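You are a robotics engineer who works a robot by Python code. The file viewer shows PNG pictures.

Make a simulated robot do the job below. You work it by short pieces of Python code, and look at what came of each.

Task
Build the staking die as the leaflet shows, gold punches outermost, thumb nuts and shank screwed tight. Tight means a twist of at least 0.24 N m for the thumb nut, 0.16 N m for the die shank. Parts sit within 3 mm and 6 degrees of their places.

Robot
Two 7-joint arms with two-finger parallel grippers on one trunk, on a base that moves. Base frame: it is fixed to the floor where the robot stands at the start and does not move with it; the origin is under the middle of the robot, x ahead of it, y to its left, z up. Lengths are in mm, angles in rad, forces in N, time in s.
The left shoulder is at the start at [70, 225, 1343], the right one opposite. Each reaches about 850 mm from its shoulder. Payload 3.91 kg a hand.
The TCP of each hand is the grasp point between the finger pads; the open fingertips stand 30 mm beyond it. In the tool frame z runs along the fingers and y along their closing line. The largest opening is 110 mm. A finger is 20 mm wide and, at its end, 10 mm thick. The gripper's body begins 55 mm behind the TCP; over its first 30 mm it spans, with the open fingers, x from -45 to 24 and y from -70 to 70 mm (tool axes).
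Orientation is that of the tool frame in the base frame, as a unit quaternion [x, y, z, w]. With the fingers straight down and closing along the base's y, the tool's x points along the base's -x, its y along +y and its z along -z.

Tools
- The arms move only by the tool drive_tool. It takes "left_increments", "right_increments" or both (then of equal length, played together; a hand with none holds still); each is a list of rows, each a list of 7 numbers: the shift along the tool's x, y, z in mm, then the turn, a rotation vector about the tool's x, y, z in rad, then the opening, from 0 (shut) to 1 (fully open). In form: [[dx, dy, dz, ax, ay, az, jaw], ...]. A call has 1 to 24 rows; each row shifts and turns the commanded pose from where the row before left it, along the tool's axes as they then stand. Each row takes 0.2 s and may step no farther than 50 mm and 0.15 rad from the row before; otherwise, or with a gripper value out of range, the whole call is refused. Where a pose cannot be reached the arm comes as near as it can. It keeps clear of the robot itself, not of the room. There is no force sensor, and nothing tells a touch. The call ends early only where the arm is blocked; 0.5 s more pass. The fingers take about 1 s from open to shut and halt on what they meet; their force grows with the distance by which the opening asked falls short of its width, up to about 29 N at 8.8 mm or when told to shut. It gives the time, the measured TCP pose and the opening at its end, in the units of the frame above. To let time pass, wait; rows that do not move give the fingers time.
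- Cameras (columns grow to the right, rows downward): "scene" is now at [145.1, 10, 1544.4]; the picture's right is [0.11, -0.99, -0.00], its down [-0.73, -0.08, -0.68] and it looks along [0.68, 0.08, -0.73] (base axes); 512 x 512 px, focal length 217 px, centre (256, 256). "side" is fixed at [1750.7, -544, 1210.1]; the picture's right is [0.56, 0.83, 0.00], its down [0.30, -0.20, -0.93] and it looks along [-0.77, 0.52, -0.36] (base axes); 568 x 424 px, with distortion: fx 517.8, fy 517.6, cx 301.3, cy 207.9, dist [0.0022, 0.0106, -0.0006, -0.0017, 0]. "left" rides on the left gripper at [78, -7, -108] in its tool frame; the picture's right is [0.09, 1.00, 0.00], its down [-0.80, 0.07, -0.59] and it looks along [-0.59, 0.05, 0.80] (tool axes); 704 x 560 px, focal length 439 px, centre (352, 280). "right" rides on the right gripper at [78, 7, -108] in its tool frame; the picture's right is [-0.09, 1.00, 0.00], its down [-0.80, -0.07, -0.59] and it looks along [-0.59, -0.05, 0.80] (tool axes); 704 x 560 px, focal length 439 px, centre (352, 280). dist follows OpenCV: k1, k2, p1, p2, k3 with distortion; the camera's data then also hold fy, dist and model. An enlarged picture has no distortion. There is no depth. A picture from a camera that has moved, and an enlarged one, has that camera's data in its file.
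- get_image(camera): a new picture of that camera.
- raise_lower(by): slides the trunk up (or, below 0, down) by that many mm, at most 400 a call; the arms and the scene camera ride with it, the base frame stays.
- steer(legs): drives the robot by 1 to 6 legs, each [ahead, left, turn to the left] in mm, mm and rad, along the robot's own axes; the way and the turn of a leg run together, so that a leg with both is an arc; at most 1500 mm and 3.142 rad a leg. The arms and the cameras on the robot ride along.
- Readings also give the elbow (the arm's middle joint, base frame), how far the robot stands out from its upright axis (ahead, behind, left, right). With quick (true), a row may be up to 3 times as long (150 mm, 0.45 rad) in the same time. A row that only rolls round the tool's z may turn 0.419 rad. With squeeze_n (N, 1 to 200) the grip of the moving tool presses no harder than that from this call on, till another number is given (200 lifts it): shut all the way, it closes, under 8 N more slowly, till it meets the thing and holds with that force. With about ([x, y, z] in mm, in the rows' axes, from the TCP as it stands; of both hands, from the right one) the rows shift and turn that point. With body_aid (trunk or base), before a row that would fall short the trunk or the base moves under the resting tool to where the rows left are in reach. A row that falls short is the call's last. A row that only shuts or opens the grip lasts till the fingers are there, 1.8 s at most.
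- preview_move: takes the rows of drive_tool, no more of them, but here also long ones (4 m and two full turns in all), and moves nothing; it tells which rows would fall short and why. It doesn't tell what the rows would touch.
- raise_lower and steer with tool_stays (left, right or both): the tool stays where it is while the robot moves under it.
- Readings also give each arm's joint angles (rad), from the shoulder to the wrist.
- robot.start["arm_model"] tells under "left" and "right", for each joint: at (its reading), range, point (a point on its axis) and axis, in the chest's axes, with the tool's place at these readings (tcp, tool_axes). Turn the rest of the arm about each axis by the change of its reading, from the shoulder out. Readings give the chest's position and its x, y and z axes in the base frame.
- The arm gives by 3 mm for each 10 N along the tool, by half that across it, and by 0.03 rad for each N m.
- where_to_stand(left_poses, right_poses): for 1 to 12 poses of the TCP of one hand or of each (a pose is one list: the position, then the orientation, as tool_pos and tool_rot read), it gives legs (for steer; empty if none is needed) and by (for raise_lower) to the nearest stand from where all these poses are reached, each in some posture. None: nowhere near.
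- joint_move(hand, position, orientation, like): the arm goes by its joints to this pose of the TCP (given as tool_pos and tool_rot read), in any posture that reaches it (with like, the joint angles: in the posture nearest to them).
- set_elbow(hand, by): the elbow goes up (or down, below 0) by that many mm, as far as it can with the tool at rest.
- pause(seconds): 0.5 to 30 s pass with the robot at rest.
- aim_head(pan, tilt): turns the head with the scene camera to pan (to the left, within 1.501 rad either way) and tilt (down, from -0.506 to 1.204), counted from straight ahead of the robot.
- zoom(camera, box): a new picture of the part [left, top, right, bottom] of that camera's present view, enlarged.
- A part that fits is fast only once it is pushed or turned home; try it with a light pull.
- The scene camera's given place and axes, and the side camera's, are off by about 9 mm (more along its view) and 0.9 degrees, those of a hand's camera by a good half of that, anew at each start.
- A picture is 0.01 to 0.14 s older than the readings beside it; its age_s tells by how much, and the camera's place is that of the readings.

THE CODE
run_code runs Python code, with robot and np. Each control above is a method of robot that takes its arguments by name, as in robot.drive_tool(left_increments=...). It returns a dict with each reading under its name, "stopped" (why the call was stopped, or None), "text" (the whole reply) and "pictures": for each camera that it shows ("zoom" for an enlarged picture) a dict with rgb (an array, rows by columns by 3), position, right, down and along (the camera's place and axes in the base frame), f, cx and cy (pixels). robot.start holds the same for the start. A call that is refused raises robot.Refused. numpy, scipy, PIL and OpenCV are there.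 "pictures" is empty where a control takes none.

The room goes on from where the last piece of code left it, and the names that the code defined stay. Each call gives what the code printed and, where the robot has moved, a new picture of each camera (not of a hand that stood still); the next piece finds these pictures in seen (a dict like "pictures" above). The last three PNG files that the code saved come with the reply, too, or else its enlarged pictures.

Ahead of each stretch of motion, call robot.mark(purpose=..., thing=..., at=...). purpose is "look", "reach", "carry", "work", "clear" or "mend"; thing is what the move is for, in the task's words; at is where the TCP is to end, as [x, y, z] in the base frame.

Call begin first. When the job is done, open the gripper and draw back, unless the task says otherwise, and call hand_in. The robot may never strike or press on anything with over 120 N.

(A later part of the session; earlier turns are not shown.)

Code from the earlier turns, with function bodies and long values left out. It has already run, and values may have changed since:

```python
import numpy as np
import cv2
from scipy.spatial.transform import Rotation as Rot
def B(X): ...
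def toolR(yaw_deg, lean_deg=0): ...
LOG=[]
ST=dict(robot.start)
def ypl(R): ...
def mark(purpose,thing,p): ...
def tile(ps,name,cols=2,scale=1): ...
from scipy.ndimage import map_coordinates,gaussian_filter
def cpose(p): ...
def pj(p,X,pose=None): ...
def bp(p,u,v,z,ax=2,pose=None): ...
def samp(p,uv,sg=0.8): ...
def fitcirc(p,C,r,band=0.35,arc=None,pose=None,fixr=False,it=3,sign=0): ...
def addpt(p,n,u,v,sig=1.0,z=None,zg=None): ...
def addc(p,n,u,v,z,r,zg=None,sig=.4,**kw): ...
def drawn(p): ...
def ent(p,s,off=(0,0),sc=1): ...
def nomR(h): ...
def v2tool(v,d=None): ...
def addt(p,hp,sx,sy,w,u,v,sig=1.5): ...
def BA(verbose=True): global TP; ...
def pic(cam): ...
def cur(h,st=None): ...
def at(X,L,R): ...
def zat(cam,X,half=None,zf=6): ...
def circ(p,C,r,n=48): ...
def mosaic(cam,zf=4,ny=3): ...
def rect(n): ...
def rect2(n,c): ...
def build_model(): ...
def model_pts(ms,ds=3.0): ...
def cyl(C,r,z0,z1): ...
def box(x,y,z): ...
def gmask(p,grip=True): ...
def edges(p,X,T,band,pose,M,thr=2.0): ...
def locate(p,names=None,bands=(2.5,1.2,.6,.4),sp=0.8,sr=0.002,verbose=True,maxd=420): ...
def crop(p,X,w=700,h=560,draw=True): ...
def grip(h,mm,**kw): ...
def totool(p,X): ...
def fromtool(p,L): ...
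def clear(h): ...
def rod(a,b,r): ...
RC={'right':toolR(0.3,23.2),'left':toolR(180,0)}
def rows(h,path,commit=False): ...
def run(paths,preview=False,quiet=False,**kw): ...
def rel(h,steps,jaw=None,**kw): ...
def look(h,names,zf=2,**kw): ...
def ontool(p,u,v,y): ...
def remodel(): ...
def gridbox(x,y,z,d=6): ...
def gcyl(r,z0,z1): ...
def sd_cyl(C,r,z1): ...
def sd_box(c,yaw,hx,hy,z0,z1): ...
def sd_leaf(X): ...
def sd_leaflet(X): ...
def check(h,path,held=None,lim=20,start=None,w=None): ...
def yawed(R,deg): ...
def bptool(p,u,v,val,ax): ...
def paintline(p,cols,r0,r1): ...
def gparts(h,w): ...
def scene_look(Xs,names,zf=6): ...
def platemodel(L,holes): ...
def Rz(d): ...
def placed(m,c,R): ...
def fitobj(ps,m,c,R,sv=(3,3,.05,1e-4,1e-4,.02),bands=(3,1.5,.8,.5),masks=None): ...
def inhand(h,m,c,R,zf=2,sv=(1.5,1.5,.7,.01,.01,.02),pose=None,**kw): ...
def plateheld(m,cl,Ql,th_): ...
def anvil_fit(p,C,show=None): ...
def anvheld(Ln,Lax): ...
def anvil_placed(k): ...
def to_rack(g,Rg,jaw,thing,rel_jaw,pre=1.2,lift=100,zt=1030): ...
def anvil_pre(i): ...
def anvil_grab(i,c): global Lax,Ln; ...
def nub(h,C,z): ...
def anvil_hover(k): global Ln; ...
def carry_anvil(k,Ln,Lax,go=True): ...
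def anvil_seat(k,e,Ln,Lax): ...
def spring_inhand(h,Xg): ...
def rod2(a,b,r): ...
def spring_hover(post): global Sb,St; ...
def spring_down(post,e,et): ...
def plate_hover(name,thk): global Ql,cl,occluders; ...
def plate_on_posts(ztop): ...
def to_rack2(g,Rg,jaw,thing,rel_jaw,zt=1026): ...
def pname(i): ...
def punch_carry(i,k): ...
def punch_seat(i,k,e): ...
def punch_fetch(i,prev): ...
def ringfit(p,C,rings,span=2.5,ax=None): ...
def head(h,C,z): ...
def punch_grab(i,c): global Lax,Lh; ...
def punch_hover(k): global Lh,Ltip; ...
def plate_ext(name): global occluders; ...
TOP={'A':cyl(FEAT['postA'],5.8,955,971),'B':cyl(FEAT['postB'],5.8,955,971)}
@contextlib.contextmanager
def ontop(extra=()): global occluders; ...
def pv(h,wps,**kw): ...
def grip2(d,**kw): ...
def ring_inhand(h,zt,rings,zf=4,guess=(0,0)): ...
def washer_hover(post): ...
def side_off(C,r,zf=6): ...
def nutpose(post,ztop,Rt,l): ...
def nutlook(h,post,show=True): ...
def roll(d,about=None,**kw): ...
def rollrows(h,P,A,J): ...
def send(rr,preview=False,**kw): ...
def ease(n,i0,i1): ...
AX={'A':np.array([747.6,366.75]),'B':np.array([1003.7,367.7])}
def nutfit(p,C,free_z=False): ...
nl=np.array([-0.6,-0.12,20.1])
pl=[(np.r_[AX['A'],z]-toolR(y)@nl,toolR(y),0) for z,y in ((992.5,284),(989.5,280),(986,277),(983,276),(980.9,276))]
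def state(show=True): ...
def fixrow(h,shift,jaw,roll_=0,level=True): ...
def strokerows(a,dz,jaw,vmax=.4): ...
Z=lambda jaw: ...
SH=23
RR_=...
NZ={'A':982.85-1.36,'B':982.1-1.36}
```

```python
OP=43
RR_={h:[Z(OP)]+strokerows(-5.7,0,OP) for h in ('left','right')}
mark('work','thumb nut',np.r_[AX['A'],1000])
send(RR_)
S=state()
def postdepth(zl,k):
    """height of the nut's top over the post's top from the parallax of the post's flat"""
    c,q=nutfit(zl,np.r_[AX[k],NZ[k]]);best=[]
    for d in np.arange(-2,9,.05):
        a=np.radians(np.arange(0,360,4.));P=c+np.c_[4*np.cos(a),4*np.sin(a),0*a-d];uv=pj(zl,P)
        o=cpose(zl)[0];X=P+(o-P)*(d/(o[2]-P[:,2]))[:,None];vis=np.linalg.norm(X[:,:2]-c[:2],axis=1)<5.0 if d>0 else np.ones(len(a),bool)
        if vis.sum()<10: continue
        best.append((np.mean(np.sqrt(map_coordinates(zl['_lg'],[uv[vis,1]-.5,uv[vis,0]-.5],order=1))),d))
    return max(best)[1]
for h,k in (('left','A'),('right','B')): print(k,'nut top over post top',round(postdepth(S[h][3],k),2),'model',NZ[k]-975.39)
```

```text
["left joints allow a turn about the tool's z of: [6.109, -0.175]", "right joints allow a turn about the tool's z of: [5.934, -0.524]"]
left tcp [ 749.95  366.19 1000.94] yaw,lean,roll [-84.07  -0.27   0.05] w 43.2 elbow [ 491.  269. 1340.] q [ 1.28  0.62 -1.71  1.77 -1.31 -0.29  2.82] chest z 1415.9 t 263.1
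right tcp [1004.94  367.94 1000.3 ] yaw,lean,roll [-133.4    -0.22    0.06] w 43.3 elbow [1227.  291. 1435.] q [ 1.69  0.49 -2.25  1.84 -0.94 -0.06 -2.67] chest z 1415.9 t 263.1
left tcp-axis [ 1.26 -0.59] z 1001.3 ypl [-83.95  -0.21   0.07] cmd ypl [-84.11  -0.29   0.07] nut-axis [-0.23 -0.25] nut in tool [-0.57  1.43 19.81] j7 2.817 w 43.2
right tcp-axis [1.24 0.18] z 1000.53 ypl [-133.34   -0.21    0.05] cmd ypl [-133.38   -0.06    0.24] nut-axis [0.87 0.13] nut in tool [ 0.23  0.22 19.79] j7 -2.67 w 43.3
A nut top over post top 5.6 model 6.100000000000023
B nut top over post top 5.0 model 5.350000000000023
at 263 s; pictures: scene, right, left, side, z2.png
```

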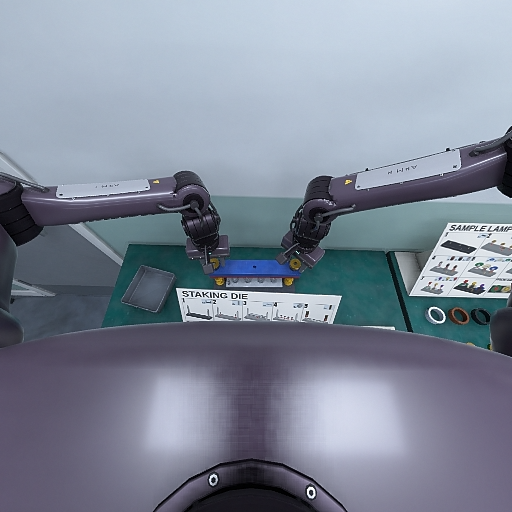

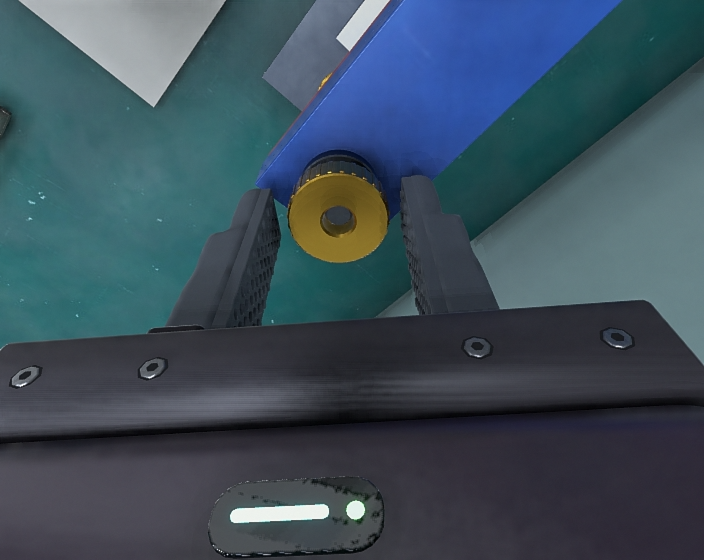

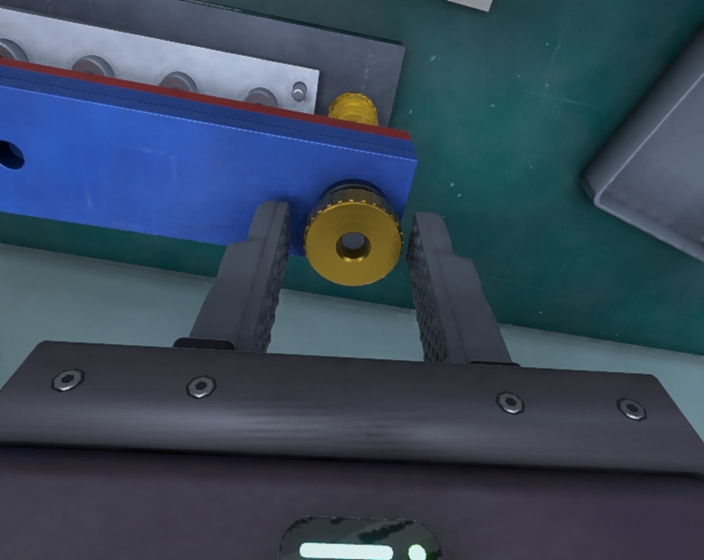

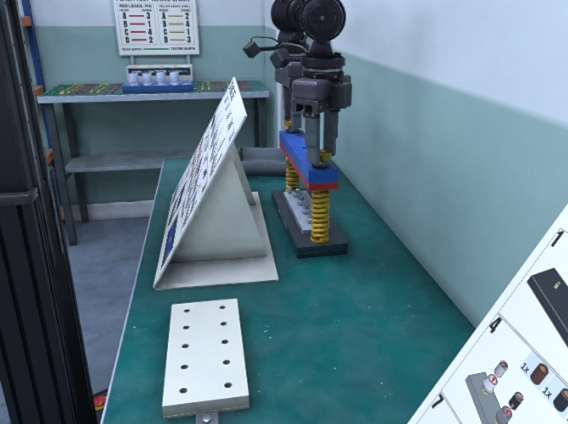

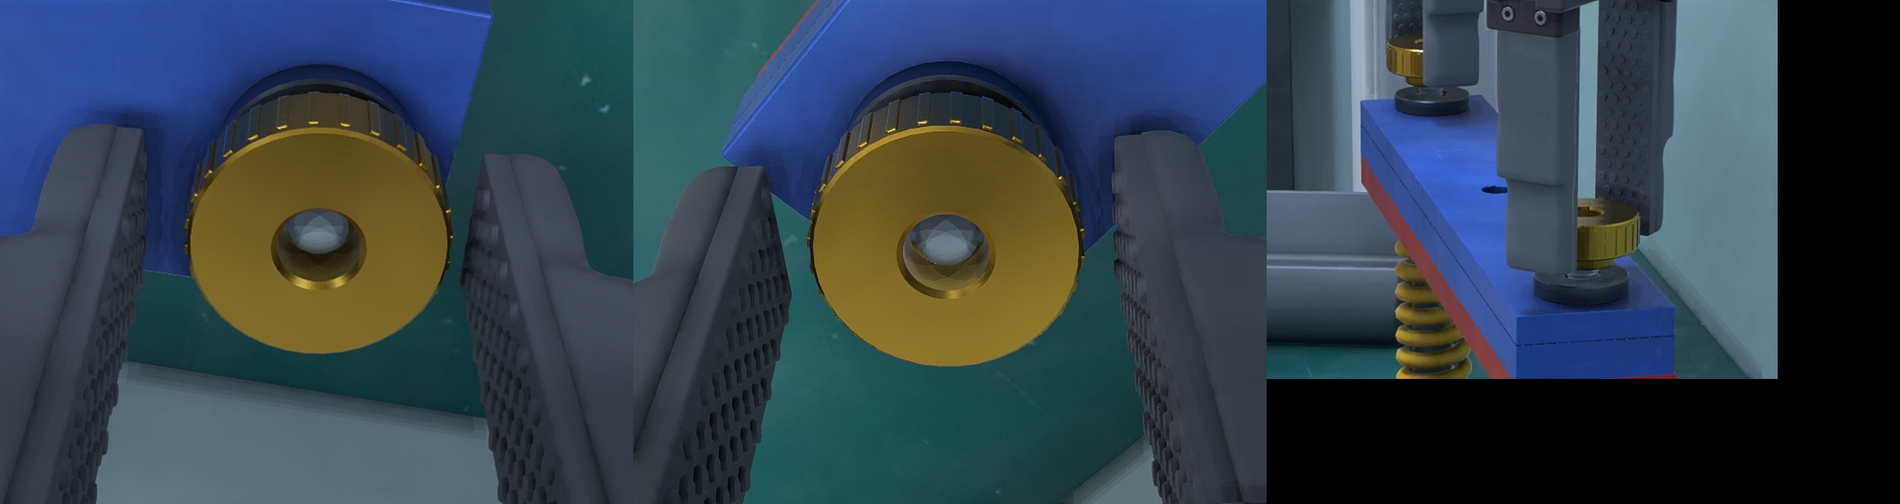

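```python
PITCH=1.5
def cycle(angL=5.7,angR=5.7,back=True,show=False):
    global S
    RR_={}
    need=max(np.hypot(*S[h][2][:2]) for h in ('left','right'))>.7
    for h,a in (('left',angL),('right',angR)):
        t,R,l,_=S[h];sh=R@[l[0],l[1],0]
        RR_[h]=([fixrow(h,sh,OP,level=0)] if need else [])+[Z(SH)]+strokerows(a,float(np.clip(a*PITCH/6.283+(l[2]-19.5)*.5,0,2)),SH)
    r=send(RR_)
    if r['stopped']: return False
    NZ['A']-=angL*PITCH/6.283;NZ['B']-=angR*PITCH/6.283
    S=state(show and not back)
    if back:
        r=send({h:[Z(OP)]+strokerows(-5.7,0,OP) for h in ('left','right')})
        if r['stopped']: return False
        S=state(show)
    for h,k in (('left','A'),('right','B')): print(k,'nut top over post top',round(postdepth(S[h][3],k),2),'model',round(NZ[k]-975.39,2))
    return True
mark('work','thumb nut',np.r_[AX['A'],998])
ok=cycle()
if ok: ok=cycle(show=True)
```

```text
["left joints allow a turn about the tool's z of: [0.349, -5.934]", "right joints allow a turn about the tool's z of: [0.175, -6.109]"]
left tcp [746.41 366.67 999.27] yaw,lean,roll [-50.8    0.12   0.04] w 32.8 elbow [ 524.  298. 1435.] q [ 1.69  0.46 -2.25  1.84 -0.94 -0.06 -2.7 ] chest z 1416.2 t 267.5
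right tcp [1003.18  368.26  998.8 ] yaw,lean,roll [-99.92   0.15   0.08] w 32.5 elbow [1263.  257. 1335.] q [ 1.25  0.65 -1.68  1.77 -1.32 -0.31  2.84] chest z 1416.2 t 267.5
left tcp-axis [-0.34 -0.61] z 1000.61 ypl [-50.73   0.09  -0.06] cmd ypl [-50.69  -0.2    0.22] nut-axis [-0.36 -0.22] nut in tool [-0.28 -0.2  20.48] j7 -2.702 w 32.8
right tcp-axis [-0.07  0.57] z 998.45 ypl [-99.95   0.2    0.05] cmd ypl [-99.97   0.08   0.24] nut-axis [-0.06  0.09] nut in tool [ 0.53 -0.11 19.07] j7 2.836 w 32.5
["left joints allow a turn about the tool's z of: [6.109, -0.175]", "right joints allow a turn about the tool's z of: [5.934, -0.349]"]
left tcp [ 746.66  365.37 1000.01] yaw,lean,roll [-83.76  -0.22   0.13] w 42.5 elbow [ 490.  268. 1342.] q [ 1.29  0.62 -1.73  1.77 -1.3  -0.29  2.82] chest z 1415.9 t 271.7
right tcp [1003.44  367.51  998.58] yaw,lean,roll [-133.3    -0.16    0.06] w 42.5 elbow [1223.  295. 1434.] q [ 1.69  0.49 -2.26  1.83 -0.93 -0.05 -2.67] chest z 1415.9 t 271.7
left tcp-axis [-0.76 -1.03] z 1000.16 ypl [-83.72  -0.17   0.1 ] cmd ypl [-84.11  -0.29   0.07] nut-axis [-0.27 -0.32] nut in tool [-0.71 -0.6  20.02] j7 2.819 w 42.5
right tcp-axis [-0.26  0.33] z 999.37 ypl [-133.25   -0.11    0.09] cmd ypl [-133.38   -0.06    0.24] nut-axis [-0.5   0.01] nut in tool [ 0.36 -0.07 20.  ] j7 -2.672 w 42.5
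A nut top over post top 4.3 model 4.74
B nut top over post top 3.7 model 3.99
["left joints allow a turn about the tool's z of: [0.349, -5.934]", "right joints allow a turn about the tool's z of: [0.175, -6.109]"]
left tcp [747.3  366.35 997.33] yaw,lean,roll [-50.79  -0.14   0.17] w 32.4 elbow [ 531.  298. 1441.] q [ 1.7   0.45 -2.27  1.83 -0.92 -0.05 -2.7 ] chest z 1417.4 t 276.1
right tcp [1003.78  368.46  998.09] yaw,lean,roll [-100.11    0.13   -0.08] w 32.8 elbow [1260.  257. 1335.] q [ 1.24  0.65 -1.68  1.76 -1.32 -0.32  2.83] chest z 1417.4 t 276.1
left tcp-axis [-0.43  0.12] z 998.69 ypl [-50.7   -0.1    0.09] cmd ypl [-50.69  -0.2    0.22] nut-axis [-0.22 -0.06] nut in tool [ 0.24 -0.09 19.92] j7 -2.698 w 32.4
right tcp-axis [-0.15 -0.2 ] z 997.0 ypl [-100.04    0.11   -0.11] cmd ypl [-99.97   0.08   0.24] nut-axis [-0.04  0.04] nut in tool [-0.22 -0.04 18.98] j7 2.834 w 32.8
["left joints allow a turn about the tool's z of: [6.109, -0.175]", "right joints allow a turn about the tool's z of: [5.934, -0.349]"]
left tcp [748.43 367.52 997.17] yaw,lean,roll [-83.99  -0.46  -0.08] w 43.6 elbow [ 492.  267. 1343.] q [ 1.3   0.61 -1.74  1.77 -1.29 -0.28  2.81] chest z 1413.8 t 280.6
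right tcp [1004.06  367.85  997.68] yaw,lean,roll [-133.45   -0.07    0.23] w 42.9 elbow [1223.  292. 1435.] q [ 1.7   0.49 -2.26  1.84 -0.93 -0.05 -2.67] chest z 1413.8 t 280.6
left tcp-axis [-0.06  0.58] z 997.63 ypl [-83.88  -0.4   -0.07] cmd ypl [-84.11  -0.29   0.07] nut-axis [-0.31 -0.23] nut in tool [ 0.65  0.36 18.87] j7 2.813 w 43.6
right tcp-axis [-0.09  0.15] z 997.8 ypl [-133.37   -0.07    0.24] cmd ypl [-133.38   -0.06    0.24] nut-axis [0.1  0.01] nut in tool [-0.05 -0.32 19.78] j7 -2.665 w 42.9
A nut top over post top 2.95 model 3.38
B nut top over post top 2.25 model 2.63
at 281 s; pictures: scene, left, side, z2.png
```

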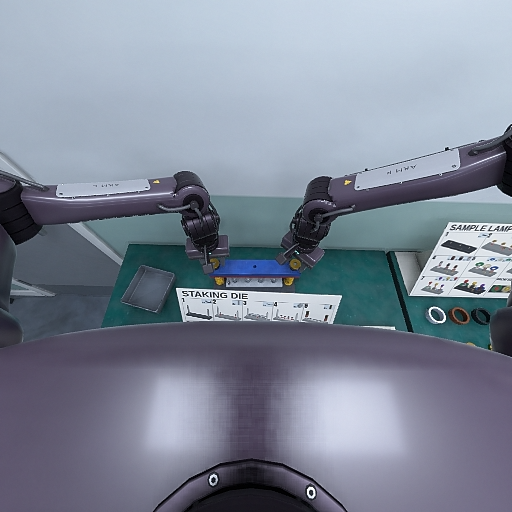

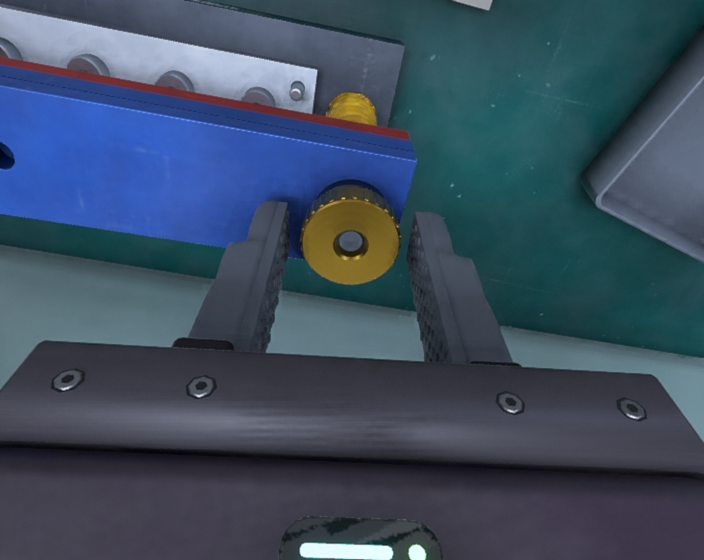

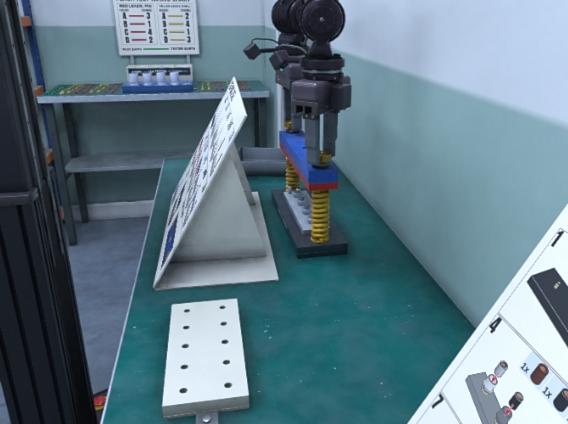

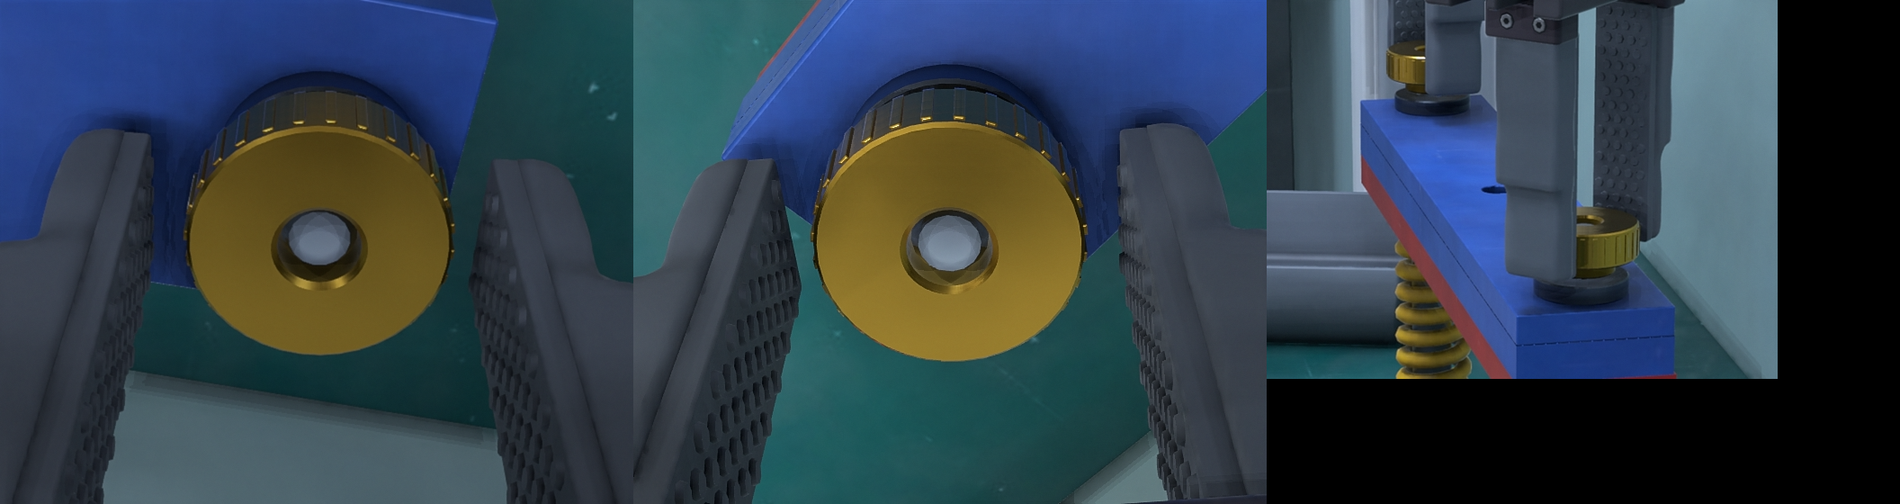

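```python
mark('work','thumb nut',np.r_[AX['A'],996.5])
ok=cycle(show=True)
zs=zat('side',np.r_[AX['B'],965],zf=6);za=zat('side',np.r_[AX['A'],965],zf=6)
k=lambda p,X,s:cv2.resize(crop(p,X,s,s),(800,800),interpolation=cv2.INTER_CUBIC)
tile([k(za,np.r_[AX['A'],965],130),k(zs,np.r_[AX['B'],965],170)],'z1.png',cols=2)
```

```text
["left joints allow a turn about the tool's z of: [0.349, -5.934]", "right joints allow a turn about the tool's z of: [0.175, -6.109]"]
left tcp [749.74 364.77 995.78] yaw,lean,roll [-50.75  -0.08  -0.06] w 32.4 elbow [ 529.  299. 1433.] q [ 1.66  0.47 -2.23  1.82 -0.95 -0.07 -2.72] chest z 1419.5 t 285.1
right tcp [1004.67  368.09  995.43] yaw,lean,roll [-100.      0.25    0.06] w 32.9 elbow [1261.  256. 1332.] q [ 1.23  0.65 -1.67  1.76 -1.31 -0.33  2.82] chest z 1419.5 t 285.1
left tcp-axis [ 2.13 -1.36] z 997.24 ypl [-50.76  -0.01  -0.13] cmd ypl [-50.69  -0.2    0.22] nut-axis [ 1.62 -0.26] nut in tool [-1.18 -0.25 19.84] j7 -2.719 w 32.4
right tcp-axis [0.29 0.71] z 995.91 ypl [-99.95   0.31   0.11] cmd ypl [-99.97   0.08   0.24] nut-axis [0.02 0.04] nut in tool [ 0.81  0.11 19.25] j7 2.822 w 32.9
["left joints allow a turn about the tool's z of: [6.109, -0.175]", "right joints allow a turn about the tool's z of: [5.934, -0.349]"]
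left tcp [747.01 367.36 996.78] yaw,lean,roll [-84.    -0.22  -0.12] w 43.3 elbow [ 488.  266. 1338.] q [ 1.26  0.62 -1.71  1.76 -1.3  -0.3   2.8 ] chest z 1417.1 t 289.4
right tcp [1004.42  368.24  995.9 ] yaw,lean,roll [-133.58   -0.05    0.22] w 43.1 elbow [1225.  292. 1435.] q [ 1.68  0.49 -2.26  1.83 -0.93 -0.07 -2.67] chest z 1417.1 t 289.4
left tcp-axis [-1.11 -0.13] z 996.89 ypl [-83.9   -0.2   -0.13] cmd ypl [-84.11  -0.29   0.07] nut-axis [-0.34 -0.22] nut in tool [ 0.1  -0.72 19.48] j7 2.8 w 43.3
right tcp-axis [0.47 0.43] z 996.03 ypl [-133.49   -0.05    0.22] cmd ypl [-133.38   -0.06    0.24] nut-axis [0.18 0.03] nut in tool [ 0.47 -0.14 19.37] j7 -2.674 w 43.1
A nut top over post top 1.6 model 2.02
B nut top over post top 0.95 model 1.27
at 289 s; pictures: scene, side, z2.png, z1.png
```

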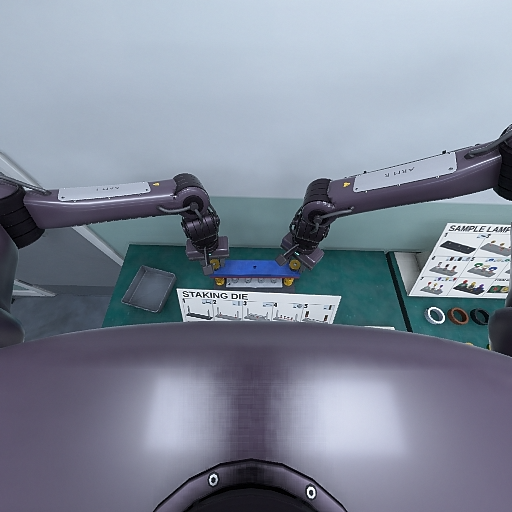

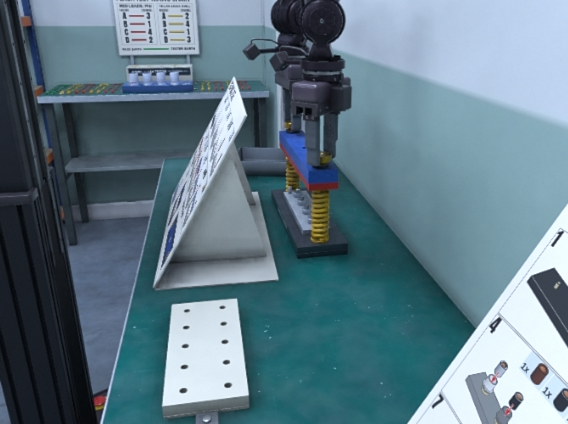

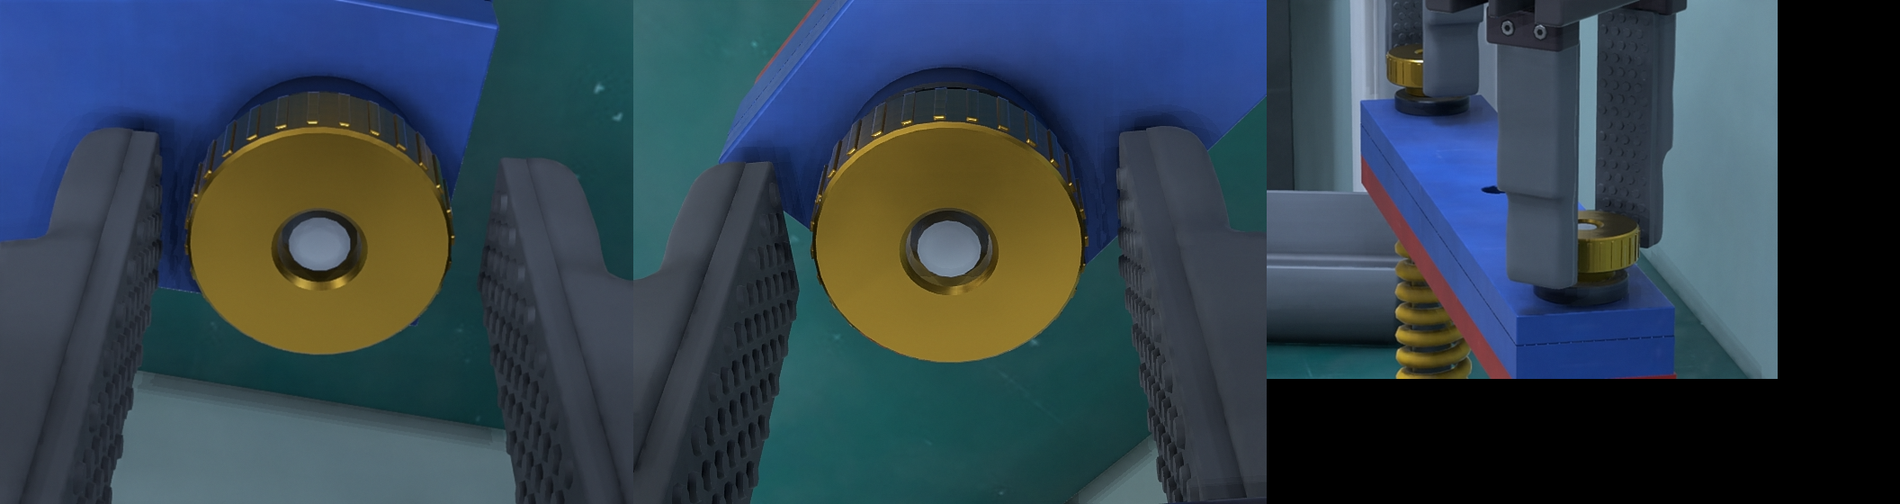

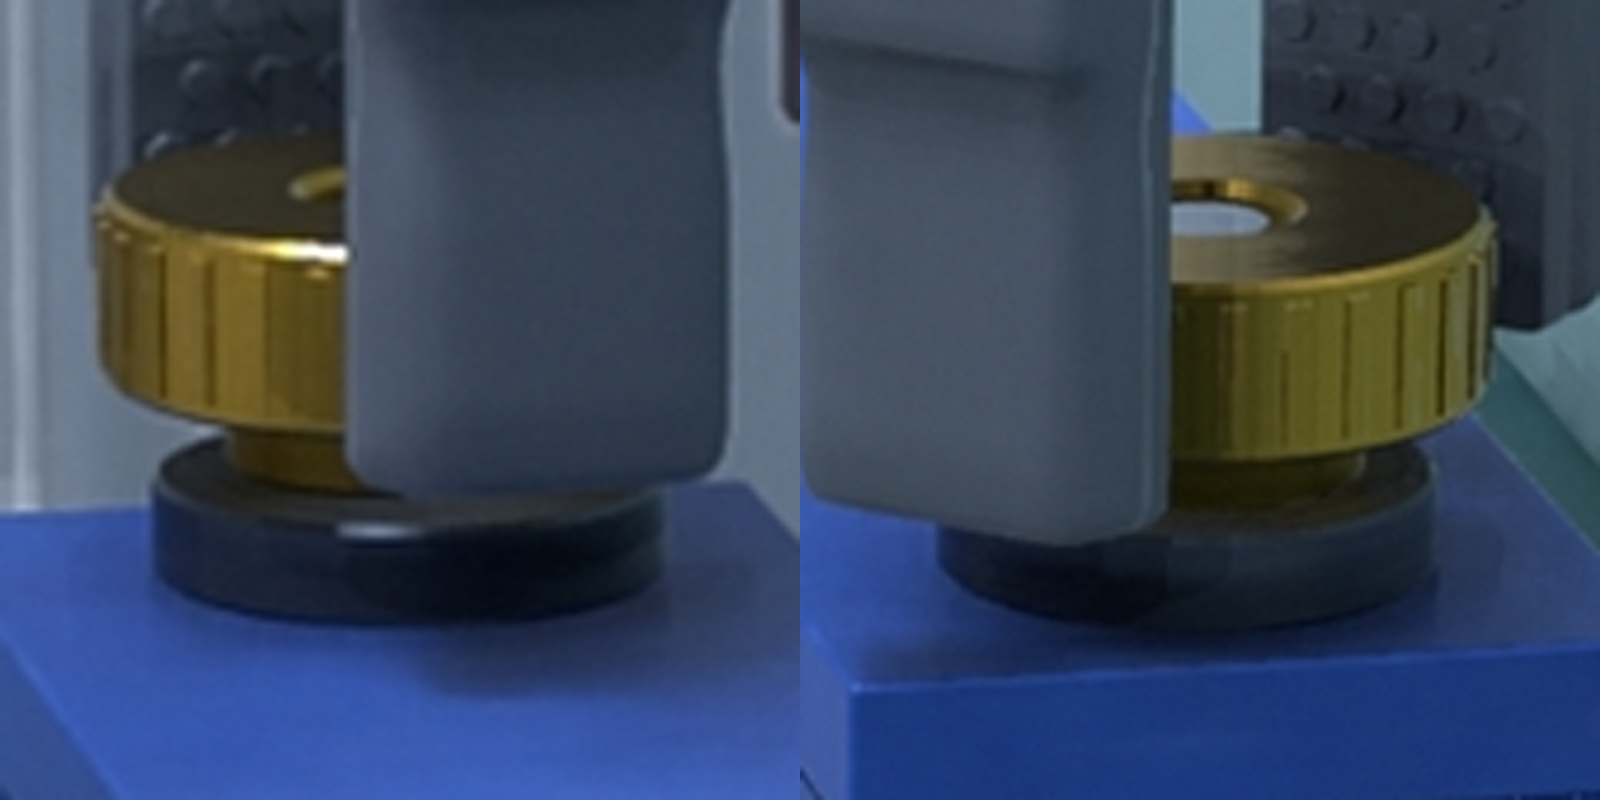

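```python
SH2=28
def lag(h):
    return np.degrees(Rot.from_matrix(cur(h)[1].T@RC[h]).as_rotvec()[2])
def knurl(zl,k):
    """angular phase of the nut's ribs in the bench frame"""
    c,q=nutfit(zl,np.r_[AX[k],NZ[k]]);o=cpose(zl)[0];a0=np.arctan2(o[1]-c[1],o[0]-c[0]);a=a0+np.radians(np.arange(-50,50,.25))
    I=np.mean([map_coordinates(zl['_lg'],(pj(zl,c+np.c_[17.3*np.cos(a),17.3*np.sin(a),0*a-d]).T[::-1]-.5),order=1) for d in np.arange(1,9,.5)],0)
    I=np.sqrt(I);I-=I.mean();Ns=np.arange(18,40);F=[np.sum(I*np.hanning(len(a))*np.exp(1j*N*a)) for N in Ns]
    return Ns[np.argmax(np.abs(F))],dict(zip(Ns,F))
for h,k in (('left','A'),('right','B')):
    N,F=knurl(S[h][3],k);print(k,N,{int(n):round(float(abs(f)),1) for n,f in F.items()})
def turn(aL,aR,close=False,jaw=SH2,show=True,vmax=.4):
    global S
    RR_={}
    n=None
    for h,a in (('left',aL),('right',aR)):
        if a is None: continue
        t,R,l,_=S[h]
        RR_[h]=([Z(jaw)] if close else [])+strokerows(a,float(a*PITCH/6.283),jaw,vmax)
    r=send(RR_)
    NZ['A']-=(aL or 0)*PITCH/6.283;NZ['B']-=(aR or 0)*PITCH/6.283
    S=state(show)
    for h,k in (('left','A'),('right','B')): print(k,'nut top over post top',round(postdepth(S[h][3],k),2),'model',round(NZ[k]-975.39-.38,2),'wrist lag deg',round(lag(h),2))
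mark('work','thumb nut',np.r_[AX['B'],995])
turn(3.6,3.6,close=True)
```

```text
A 28 {18: 0.3, 19: 0.1, 20: 0.1, 21: 0.8, 22: 2.5, 23: 5.6, 24: 9.8, 25: 14.8, 26: 19.6, 27: 23.3, 28: 25.0, 29: 24.1, 30: 20.9, 31: 16.0, 32: 10.4, 33: 5.1, 34: 1.2, 35: 1.3, 36: 2.1, 37: 1.9, 38: 1.1, 39: 0.4}
B 28 {18: 1.3, 19: 1.2, 20: 1.2, 21: 1.6, 22: 3.0, 23: 5.7, 24: 9.8, 25: 14.7, 26: 19.7, 27: 23.8, 28: 26.0, 29: 25.7, 30: 22.9, 31: 18.3, 32: 12.7, 33: 7.4, 34: 3.1, 35: 0.5, 36: 0.7, 37: 0.8, 38: 0.6, 39: 0.7}
["left joints allow a turn about the tool's z of: [2.443, -3.84]", "right joints allow a turn about the tool's z of: [2.269, -4.014]"]
left tcp [745.96 365.25 995.41] yaw,lean,roll [69.68 -0.    0.14] w 33.5 elbow [ 517.  296. 1419.] q [ 1.62  0.5  -2.17  1.82 -0.99 -0.1  -0.64] chest z 1417.4 t 292.6
right tcp [1004.45  367.6   995.27] yaw,lean,roll [20.36  0.13  0.05] w 33.8 elbow [1262.  260. 1342.] q [ 1.27  0.64 -1.72  1.76 -1.28 -0.29  0.74] chest z 1417.4 t 292.6
left tcp-axis [-0.68 -0.63] z 995.97 ypl [69.78 -0.05  0.17] cmd ypl [69.63  0.29  0.06] nut-axis [-0.43 -0.49] nut in tool [ 0.2   0.13 19.42] j7 -0.641 w 33.5
right tcp-axis [1.08 0.41] z 995.03 ypl [20.39  0.1   0.02] cmd ypl [20.35  0.16 -0.19] nut-axis [-0.65 -0.09] nut in tool [-1.77 -0.13 19.24] j7 0.737 w 33.8
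A nut top over post top 0.85 model 0.78 wrist lag deg 0.15
B nut top over post top 0.75 model 0.03 wrist lag deg 0.03
at 293 s; pictures: scene, right, left, side, z2.png
```

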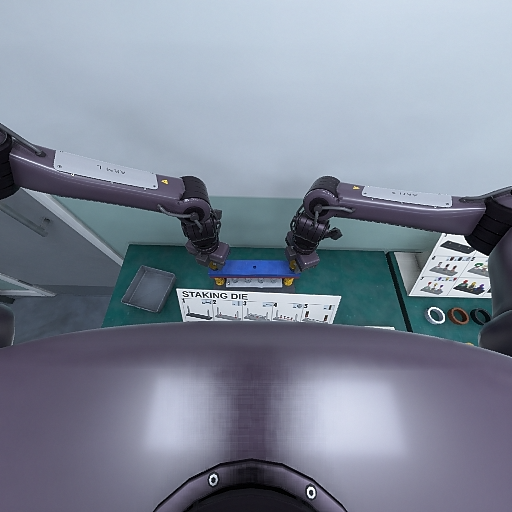

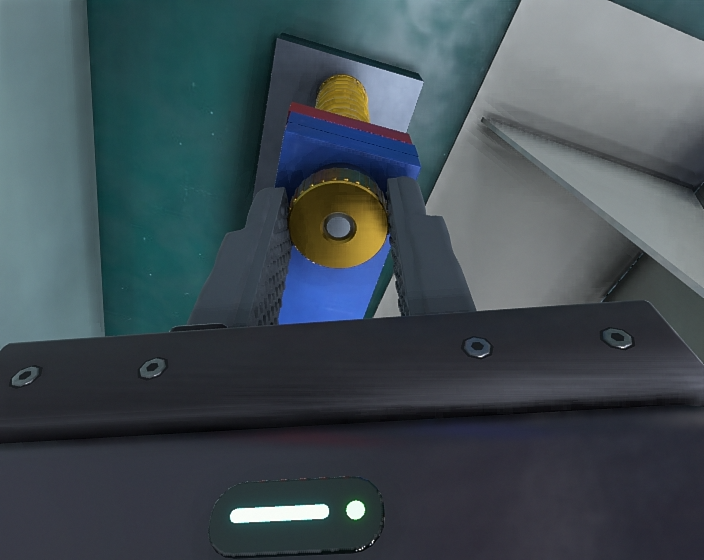

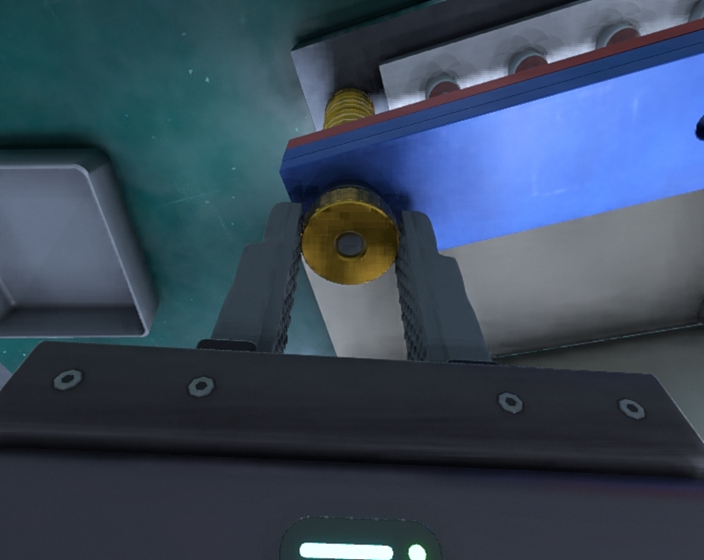

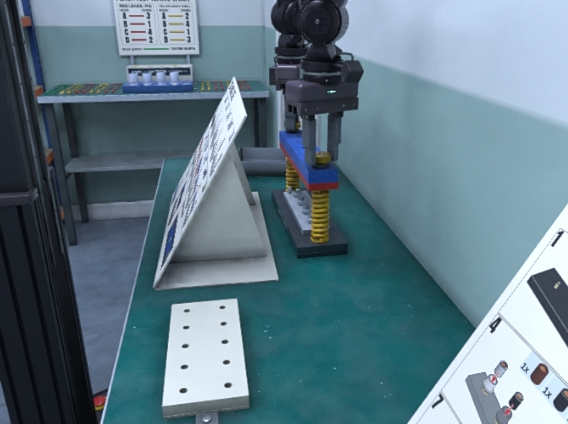

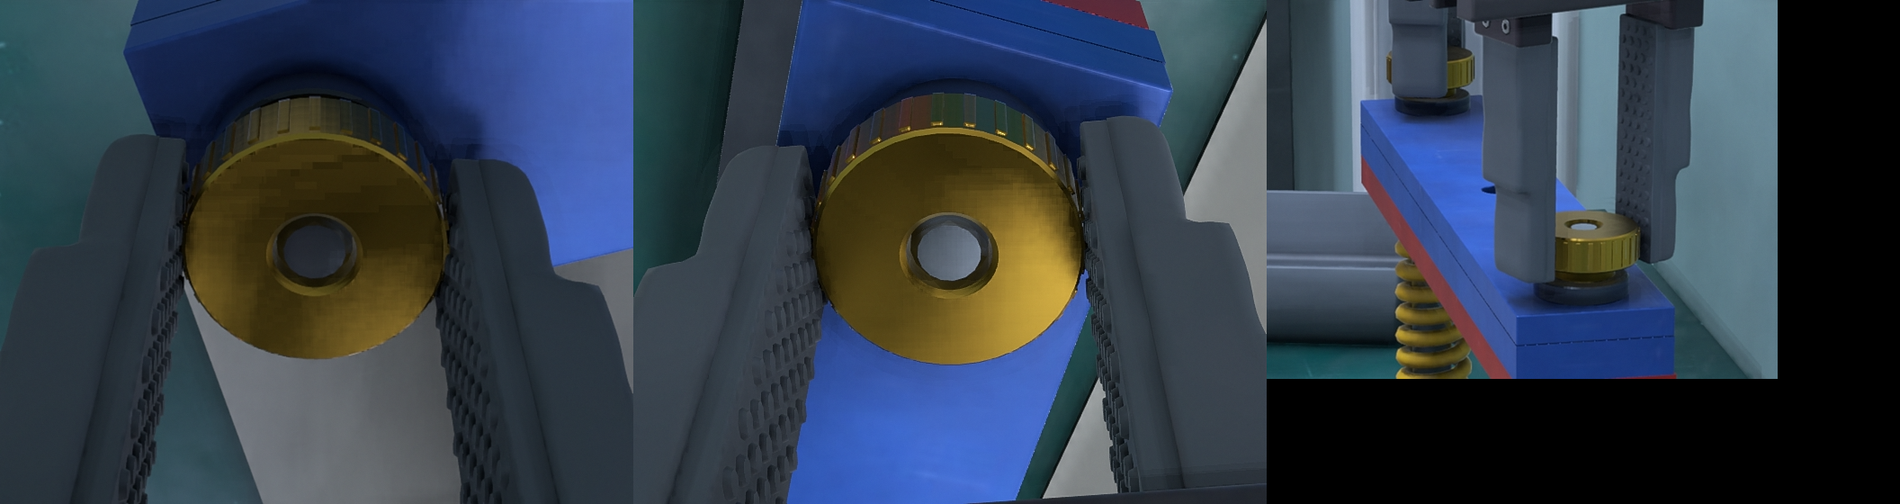

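```python
zs2=zat('side',np.r_[AX['B'],965],zf=6);za2=zat('side',np.r_[AX['A'],965],zf=6)
kk=lambda p,X,s:cv2.resize(crop(p,X,s,s),(600,600),interpolation=cv2.INTER_CUBIC)
def nutz_side(p,k,arcs):
    G=np.sqrt(np.sum([np.gradient(gaussian_filter(np.sqrt(p['rgb'].astype(float)+2),(.8,.8,0)),axis=i)**2 for i in (0,1)],0).sum(2))
    out=[]
    for r,dz,a0,a1 in arcs:
        a=np.radians(np.arange(a0,a1,2.));zz=np.arange(974,978.5,.05)
        s=[map_coordinates(G,pj(p,np.c_[AX[k][0]+r*np.cos(a),AX[k][1]+r*np.sin(a),0*a+z+dz]).T[::-1]-.5,order=1).mean() for z in zz]
        out.append(round(float(zz[np.argmax(s)]),2))
    return out
arcsB=[(16.65,0,-15,25),(16.65,0,130,165),(17,-10.7,-15,25),(6.15,0,100,170)]
print('B before',nutz_side(zs,'B',arcsB),'now',nutz_side(zs2,'B',arcsB))
tile([kk(zs,np.r_[AX['B'],965],170),kk(zs2,np.r_[AX['B'],965],170),kk(za,np.r_[AX['A'],965],130),kk(za2,np.r_[AX['A'],965],130)],'z1.png',cols=2)
```

```text
B before [977.25, 977.35, 977.3, 975.55] now [976.45, 977.45, 977.25, 975.55]
at 293 s; pictures: z1.png
```

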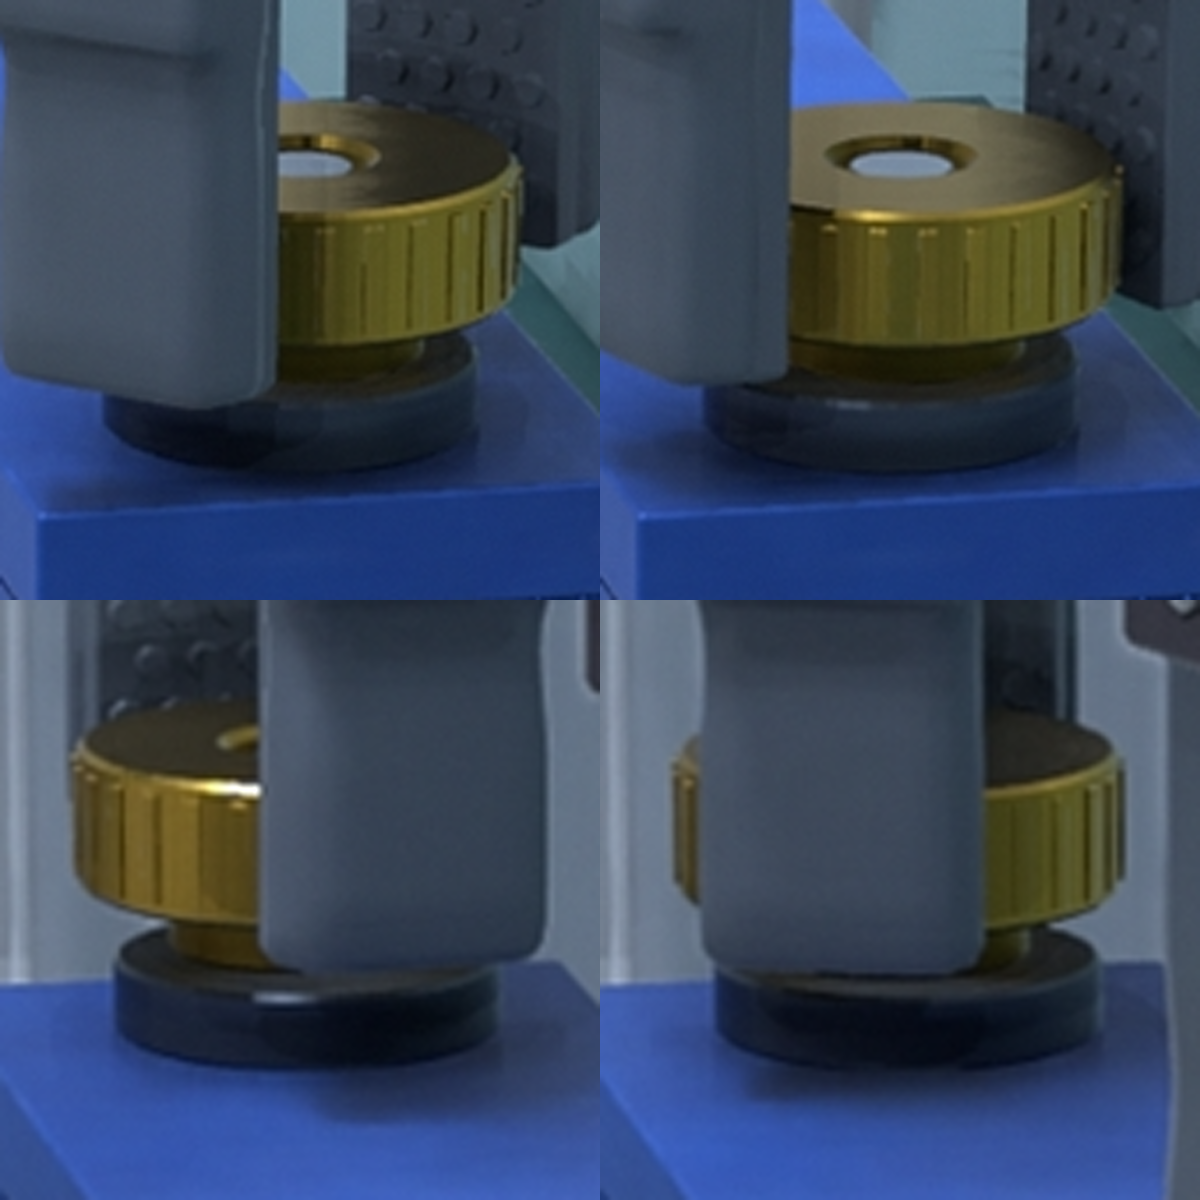

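```python
NZ={'A':976.6,'B':976.65}
def ribphase(zl,k,N=28):
    c,q=nutfit(zl,np.r_[AX[k],NZ[k]]);o=cpose(zl)[0];a0=np.arctan2(o[1]-c[1],o[0]-c[0]);a=a0+np.radians(np.arange(-50,50,.25))
    I=np.mean([map_coordinates(zl['_lg'],(pj(zl,c+np.c_[17.3*np.cos(a),17.3*np.sin(a),0*a-d]).T[::-1]-.5),order=1) for d in np.arange(.8,2.1,.2)],0)
    I=np.sqrt(I);I-=I.mean();F=np.sum(I*np.hanning(len(a))*np.exp(1j*N*a));return round(np.degrees(np.angle(F))/N%(360/N),2),round(abs(F),1)
S=state(False)
for h,k in (('left','A'),('right','B')): print(k,ribphase(S[h][3],k),'lag',lag(h))
zl6=zat('left',np.r_[AX['A'],976]+cur('left')[1][:,0]*14,zf=6);zr6=zat('right',np.r_[AX['B'],976]+cur('right')[1][:,0]*14,zf=6)
tile([zl6,zr6],'z1.png',cols=2)
for l in LOG[-4:]: print(l['clock'],l['left_gripper_width'],l['right_gripper_width'],l['left_joint angles'],l['right_joint angles'])
```

```text
left tcp-axis [-0.68 -0.63] z 995.96 ypl [69.78 -0.05  0.17] cmd ypl [69.63  0.29  0.06] nut-axis [-0.42 -0.48] nut in tool [ 0.22  0.14 19.36] j7 -0.641 w 33.5
right tcp-axis [1.09 0.42] z 995.06 ypl [20.38  0.1   0.02] cmd ypl [20.35  0.16 -0.19] nut-axis [-0.22  0.05] nut in tool [-1.33 -0.12 18.41] j7 0.737 w 33.8
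A (np.float64(9.54), np.float64(23.1)) lag 0.14765291330233563
B (np.float64(5.99), np.float64(44.7)) lag 0.033971034963902275
280.6 43.6 42.9 [1.297, 0.614, -1.735, 1.768, -1.295, -0.279, 2.813] [1.695, 0.487, -2.262, 1.84, -0.925, -0.054, -2.665]
285.1 32.4 32.9 [1.655, 0.468, -2.231, 1.822, -0.948, -0.075, -2.719] [1.227, 0.648, -1.665, 1.759, -1.312, -0.333, 2.822]
289.4 43.3 43.1 [1.265, 0.618, -1.709, 1.761, -1.302, -0.304, 2.8] [1.676, 0.489, -2.257, 1.827, -0.925, -0.066, -2.674]
292.6 33.5 33.8 [1.618, 0.497, -2.175, 1.819, -0.993, -0.098, -0.641] [1.274, 0.644, -1.724, 1.765, -1.283, -0.295, 0.737]
at 293 s; pictures: z1.png
```

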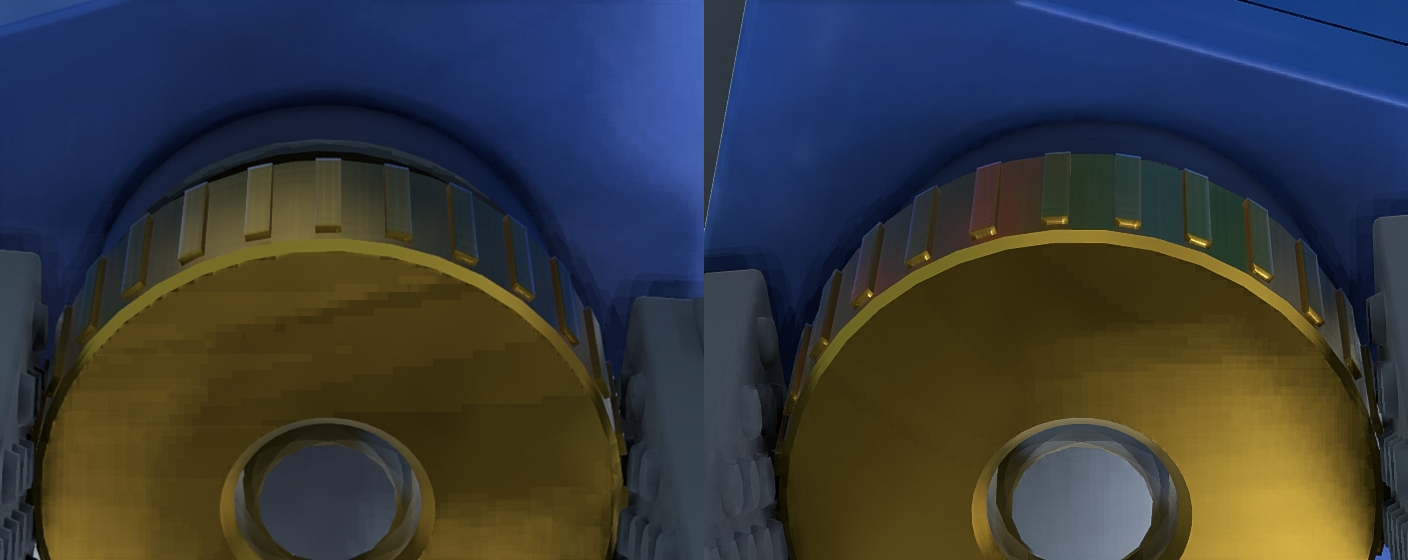

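```python
mark('work','thumb nut',np.r_[AX['A'],995.5])
send({h:[Z(20),[0,0,0,0,0,.055,20/110],[0,0,0,0,0,.055,20/110]] for h in ('left','right')})
print('by readings: lag',lag('left'),lag('right'))
S=state(False)
for h,k in (('left','A'),('right','B')): print(k,ribphase(S[h][3],k),'lag',lag(h),'depth',postdepth(S[h][3],k))
zl6b=zat('left',np.r_[AX['A'],976]+cur('left')[1][:,0]*14,zf=6);zr6b=zat('right',np.r_[AX['B'],976]+cur('right')[1][:,0]*14,zf=6)
tile([zl6,zr6,zl6b,zr6b],'z1.png',cols=2)
```

```text
["left joints allow a turn about the tool's z of: [2.443, -4.014]", "right joints allow a turn about the tool's z of: [2.269, -4.189]"]
left tcp [747.19 365.44 995.5 ] yaw,lean,roll [63.93  0.28  0.11] w 33.2 elbow [ 523.  297. 1421.] q [ 1.63  0.49 -2.19  1.81 -0.98 -0.09 -0.74] chest z 1417.6 t 293.9
right tcp [1003.73  367.28  994.26] yaw,lean,roll [14.13 -0.04 -0.13] w 33.3 elbow [1259.  259. 1338.] q [ 1.26  0.64 -1.71  1.76 -1.29 -0.31  0.84] chest z 1417.6 t 293.9
by readings: lag 0.605410133519768 0.07723568760649498
left tcp-axis [-0.36 -0.61] z 995.97 ypl [63.96  0.25  0.11] cmd ypl [63.33  0.29  0.1 ] nut-axis [-0.37 -0.57] nut in tool [ 0.12 -0.06 19.37] j7 -0.737 w 33.2
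right tcp-axis [0.69 0.2 ] z 994.94 ypl [14.17 -0.06 -0.16] cmd ypl [14.05  0.18 -0.17] nut-axis [-0.19  0.09] nut in tool [-0.9  -0.06 18.29] j7 0.845 w 33.3
A (np.float64(3.9), np.float64(23.5)) lag 0.6380751054863039 depth 0.9000000000000026
B (np.float64(5.9), np.float64(47.9)) lag 0.1251146355980779 depth 0.8500000000000023
at 294 s; pictures: scene, right, left, side, z1.png
```

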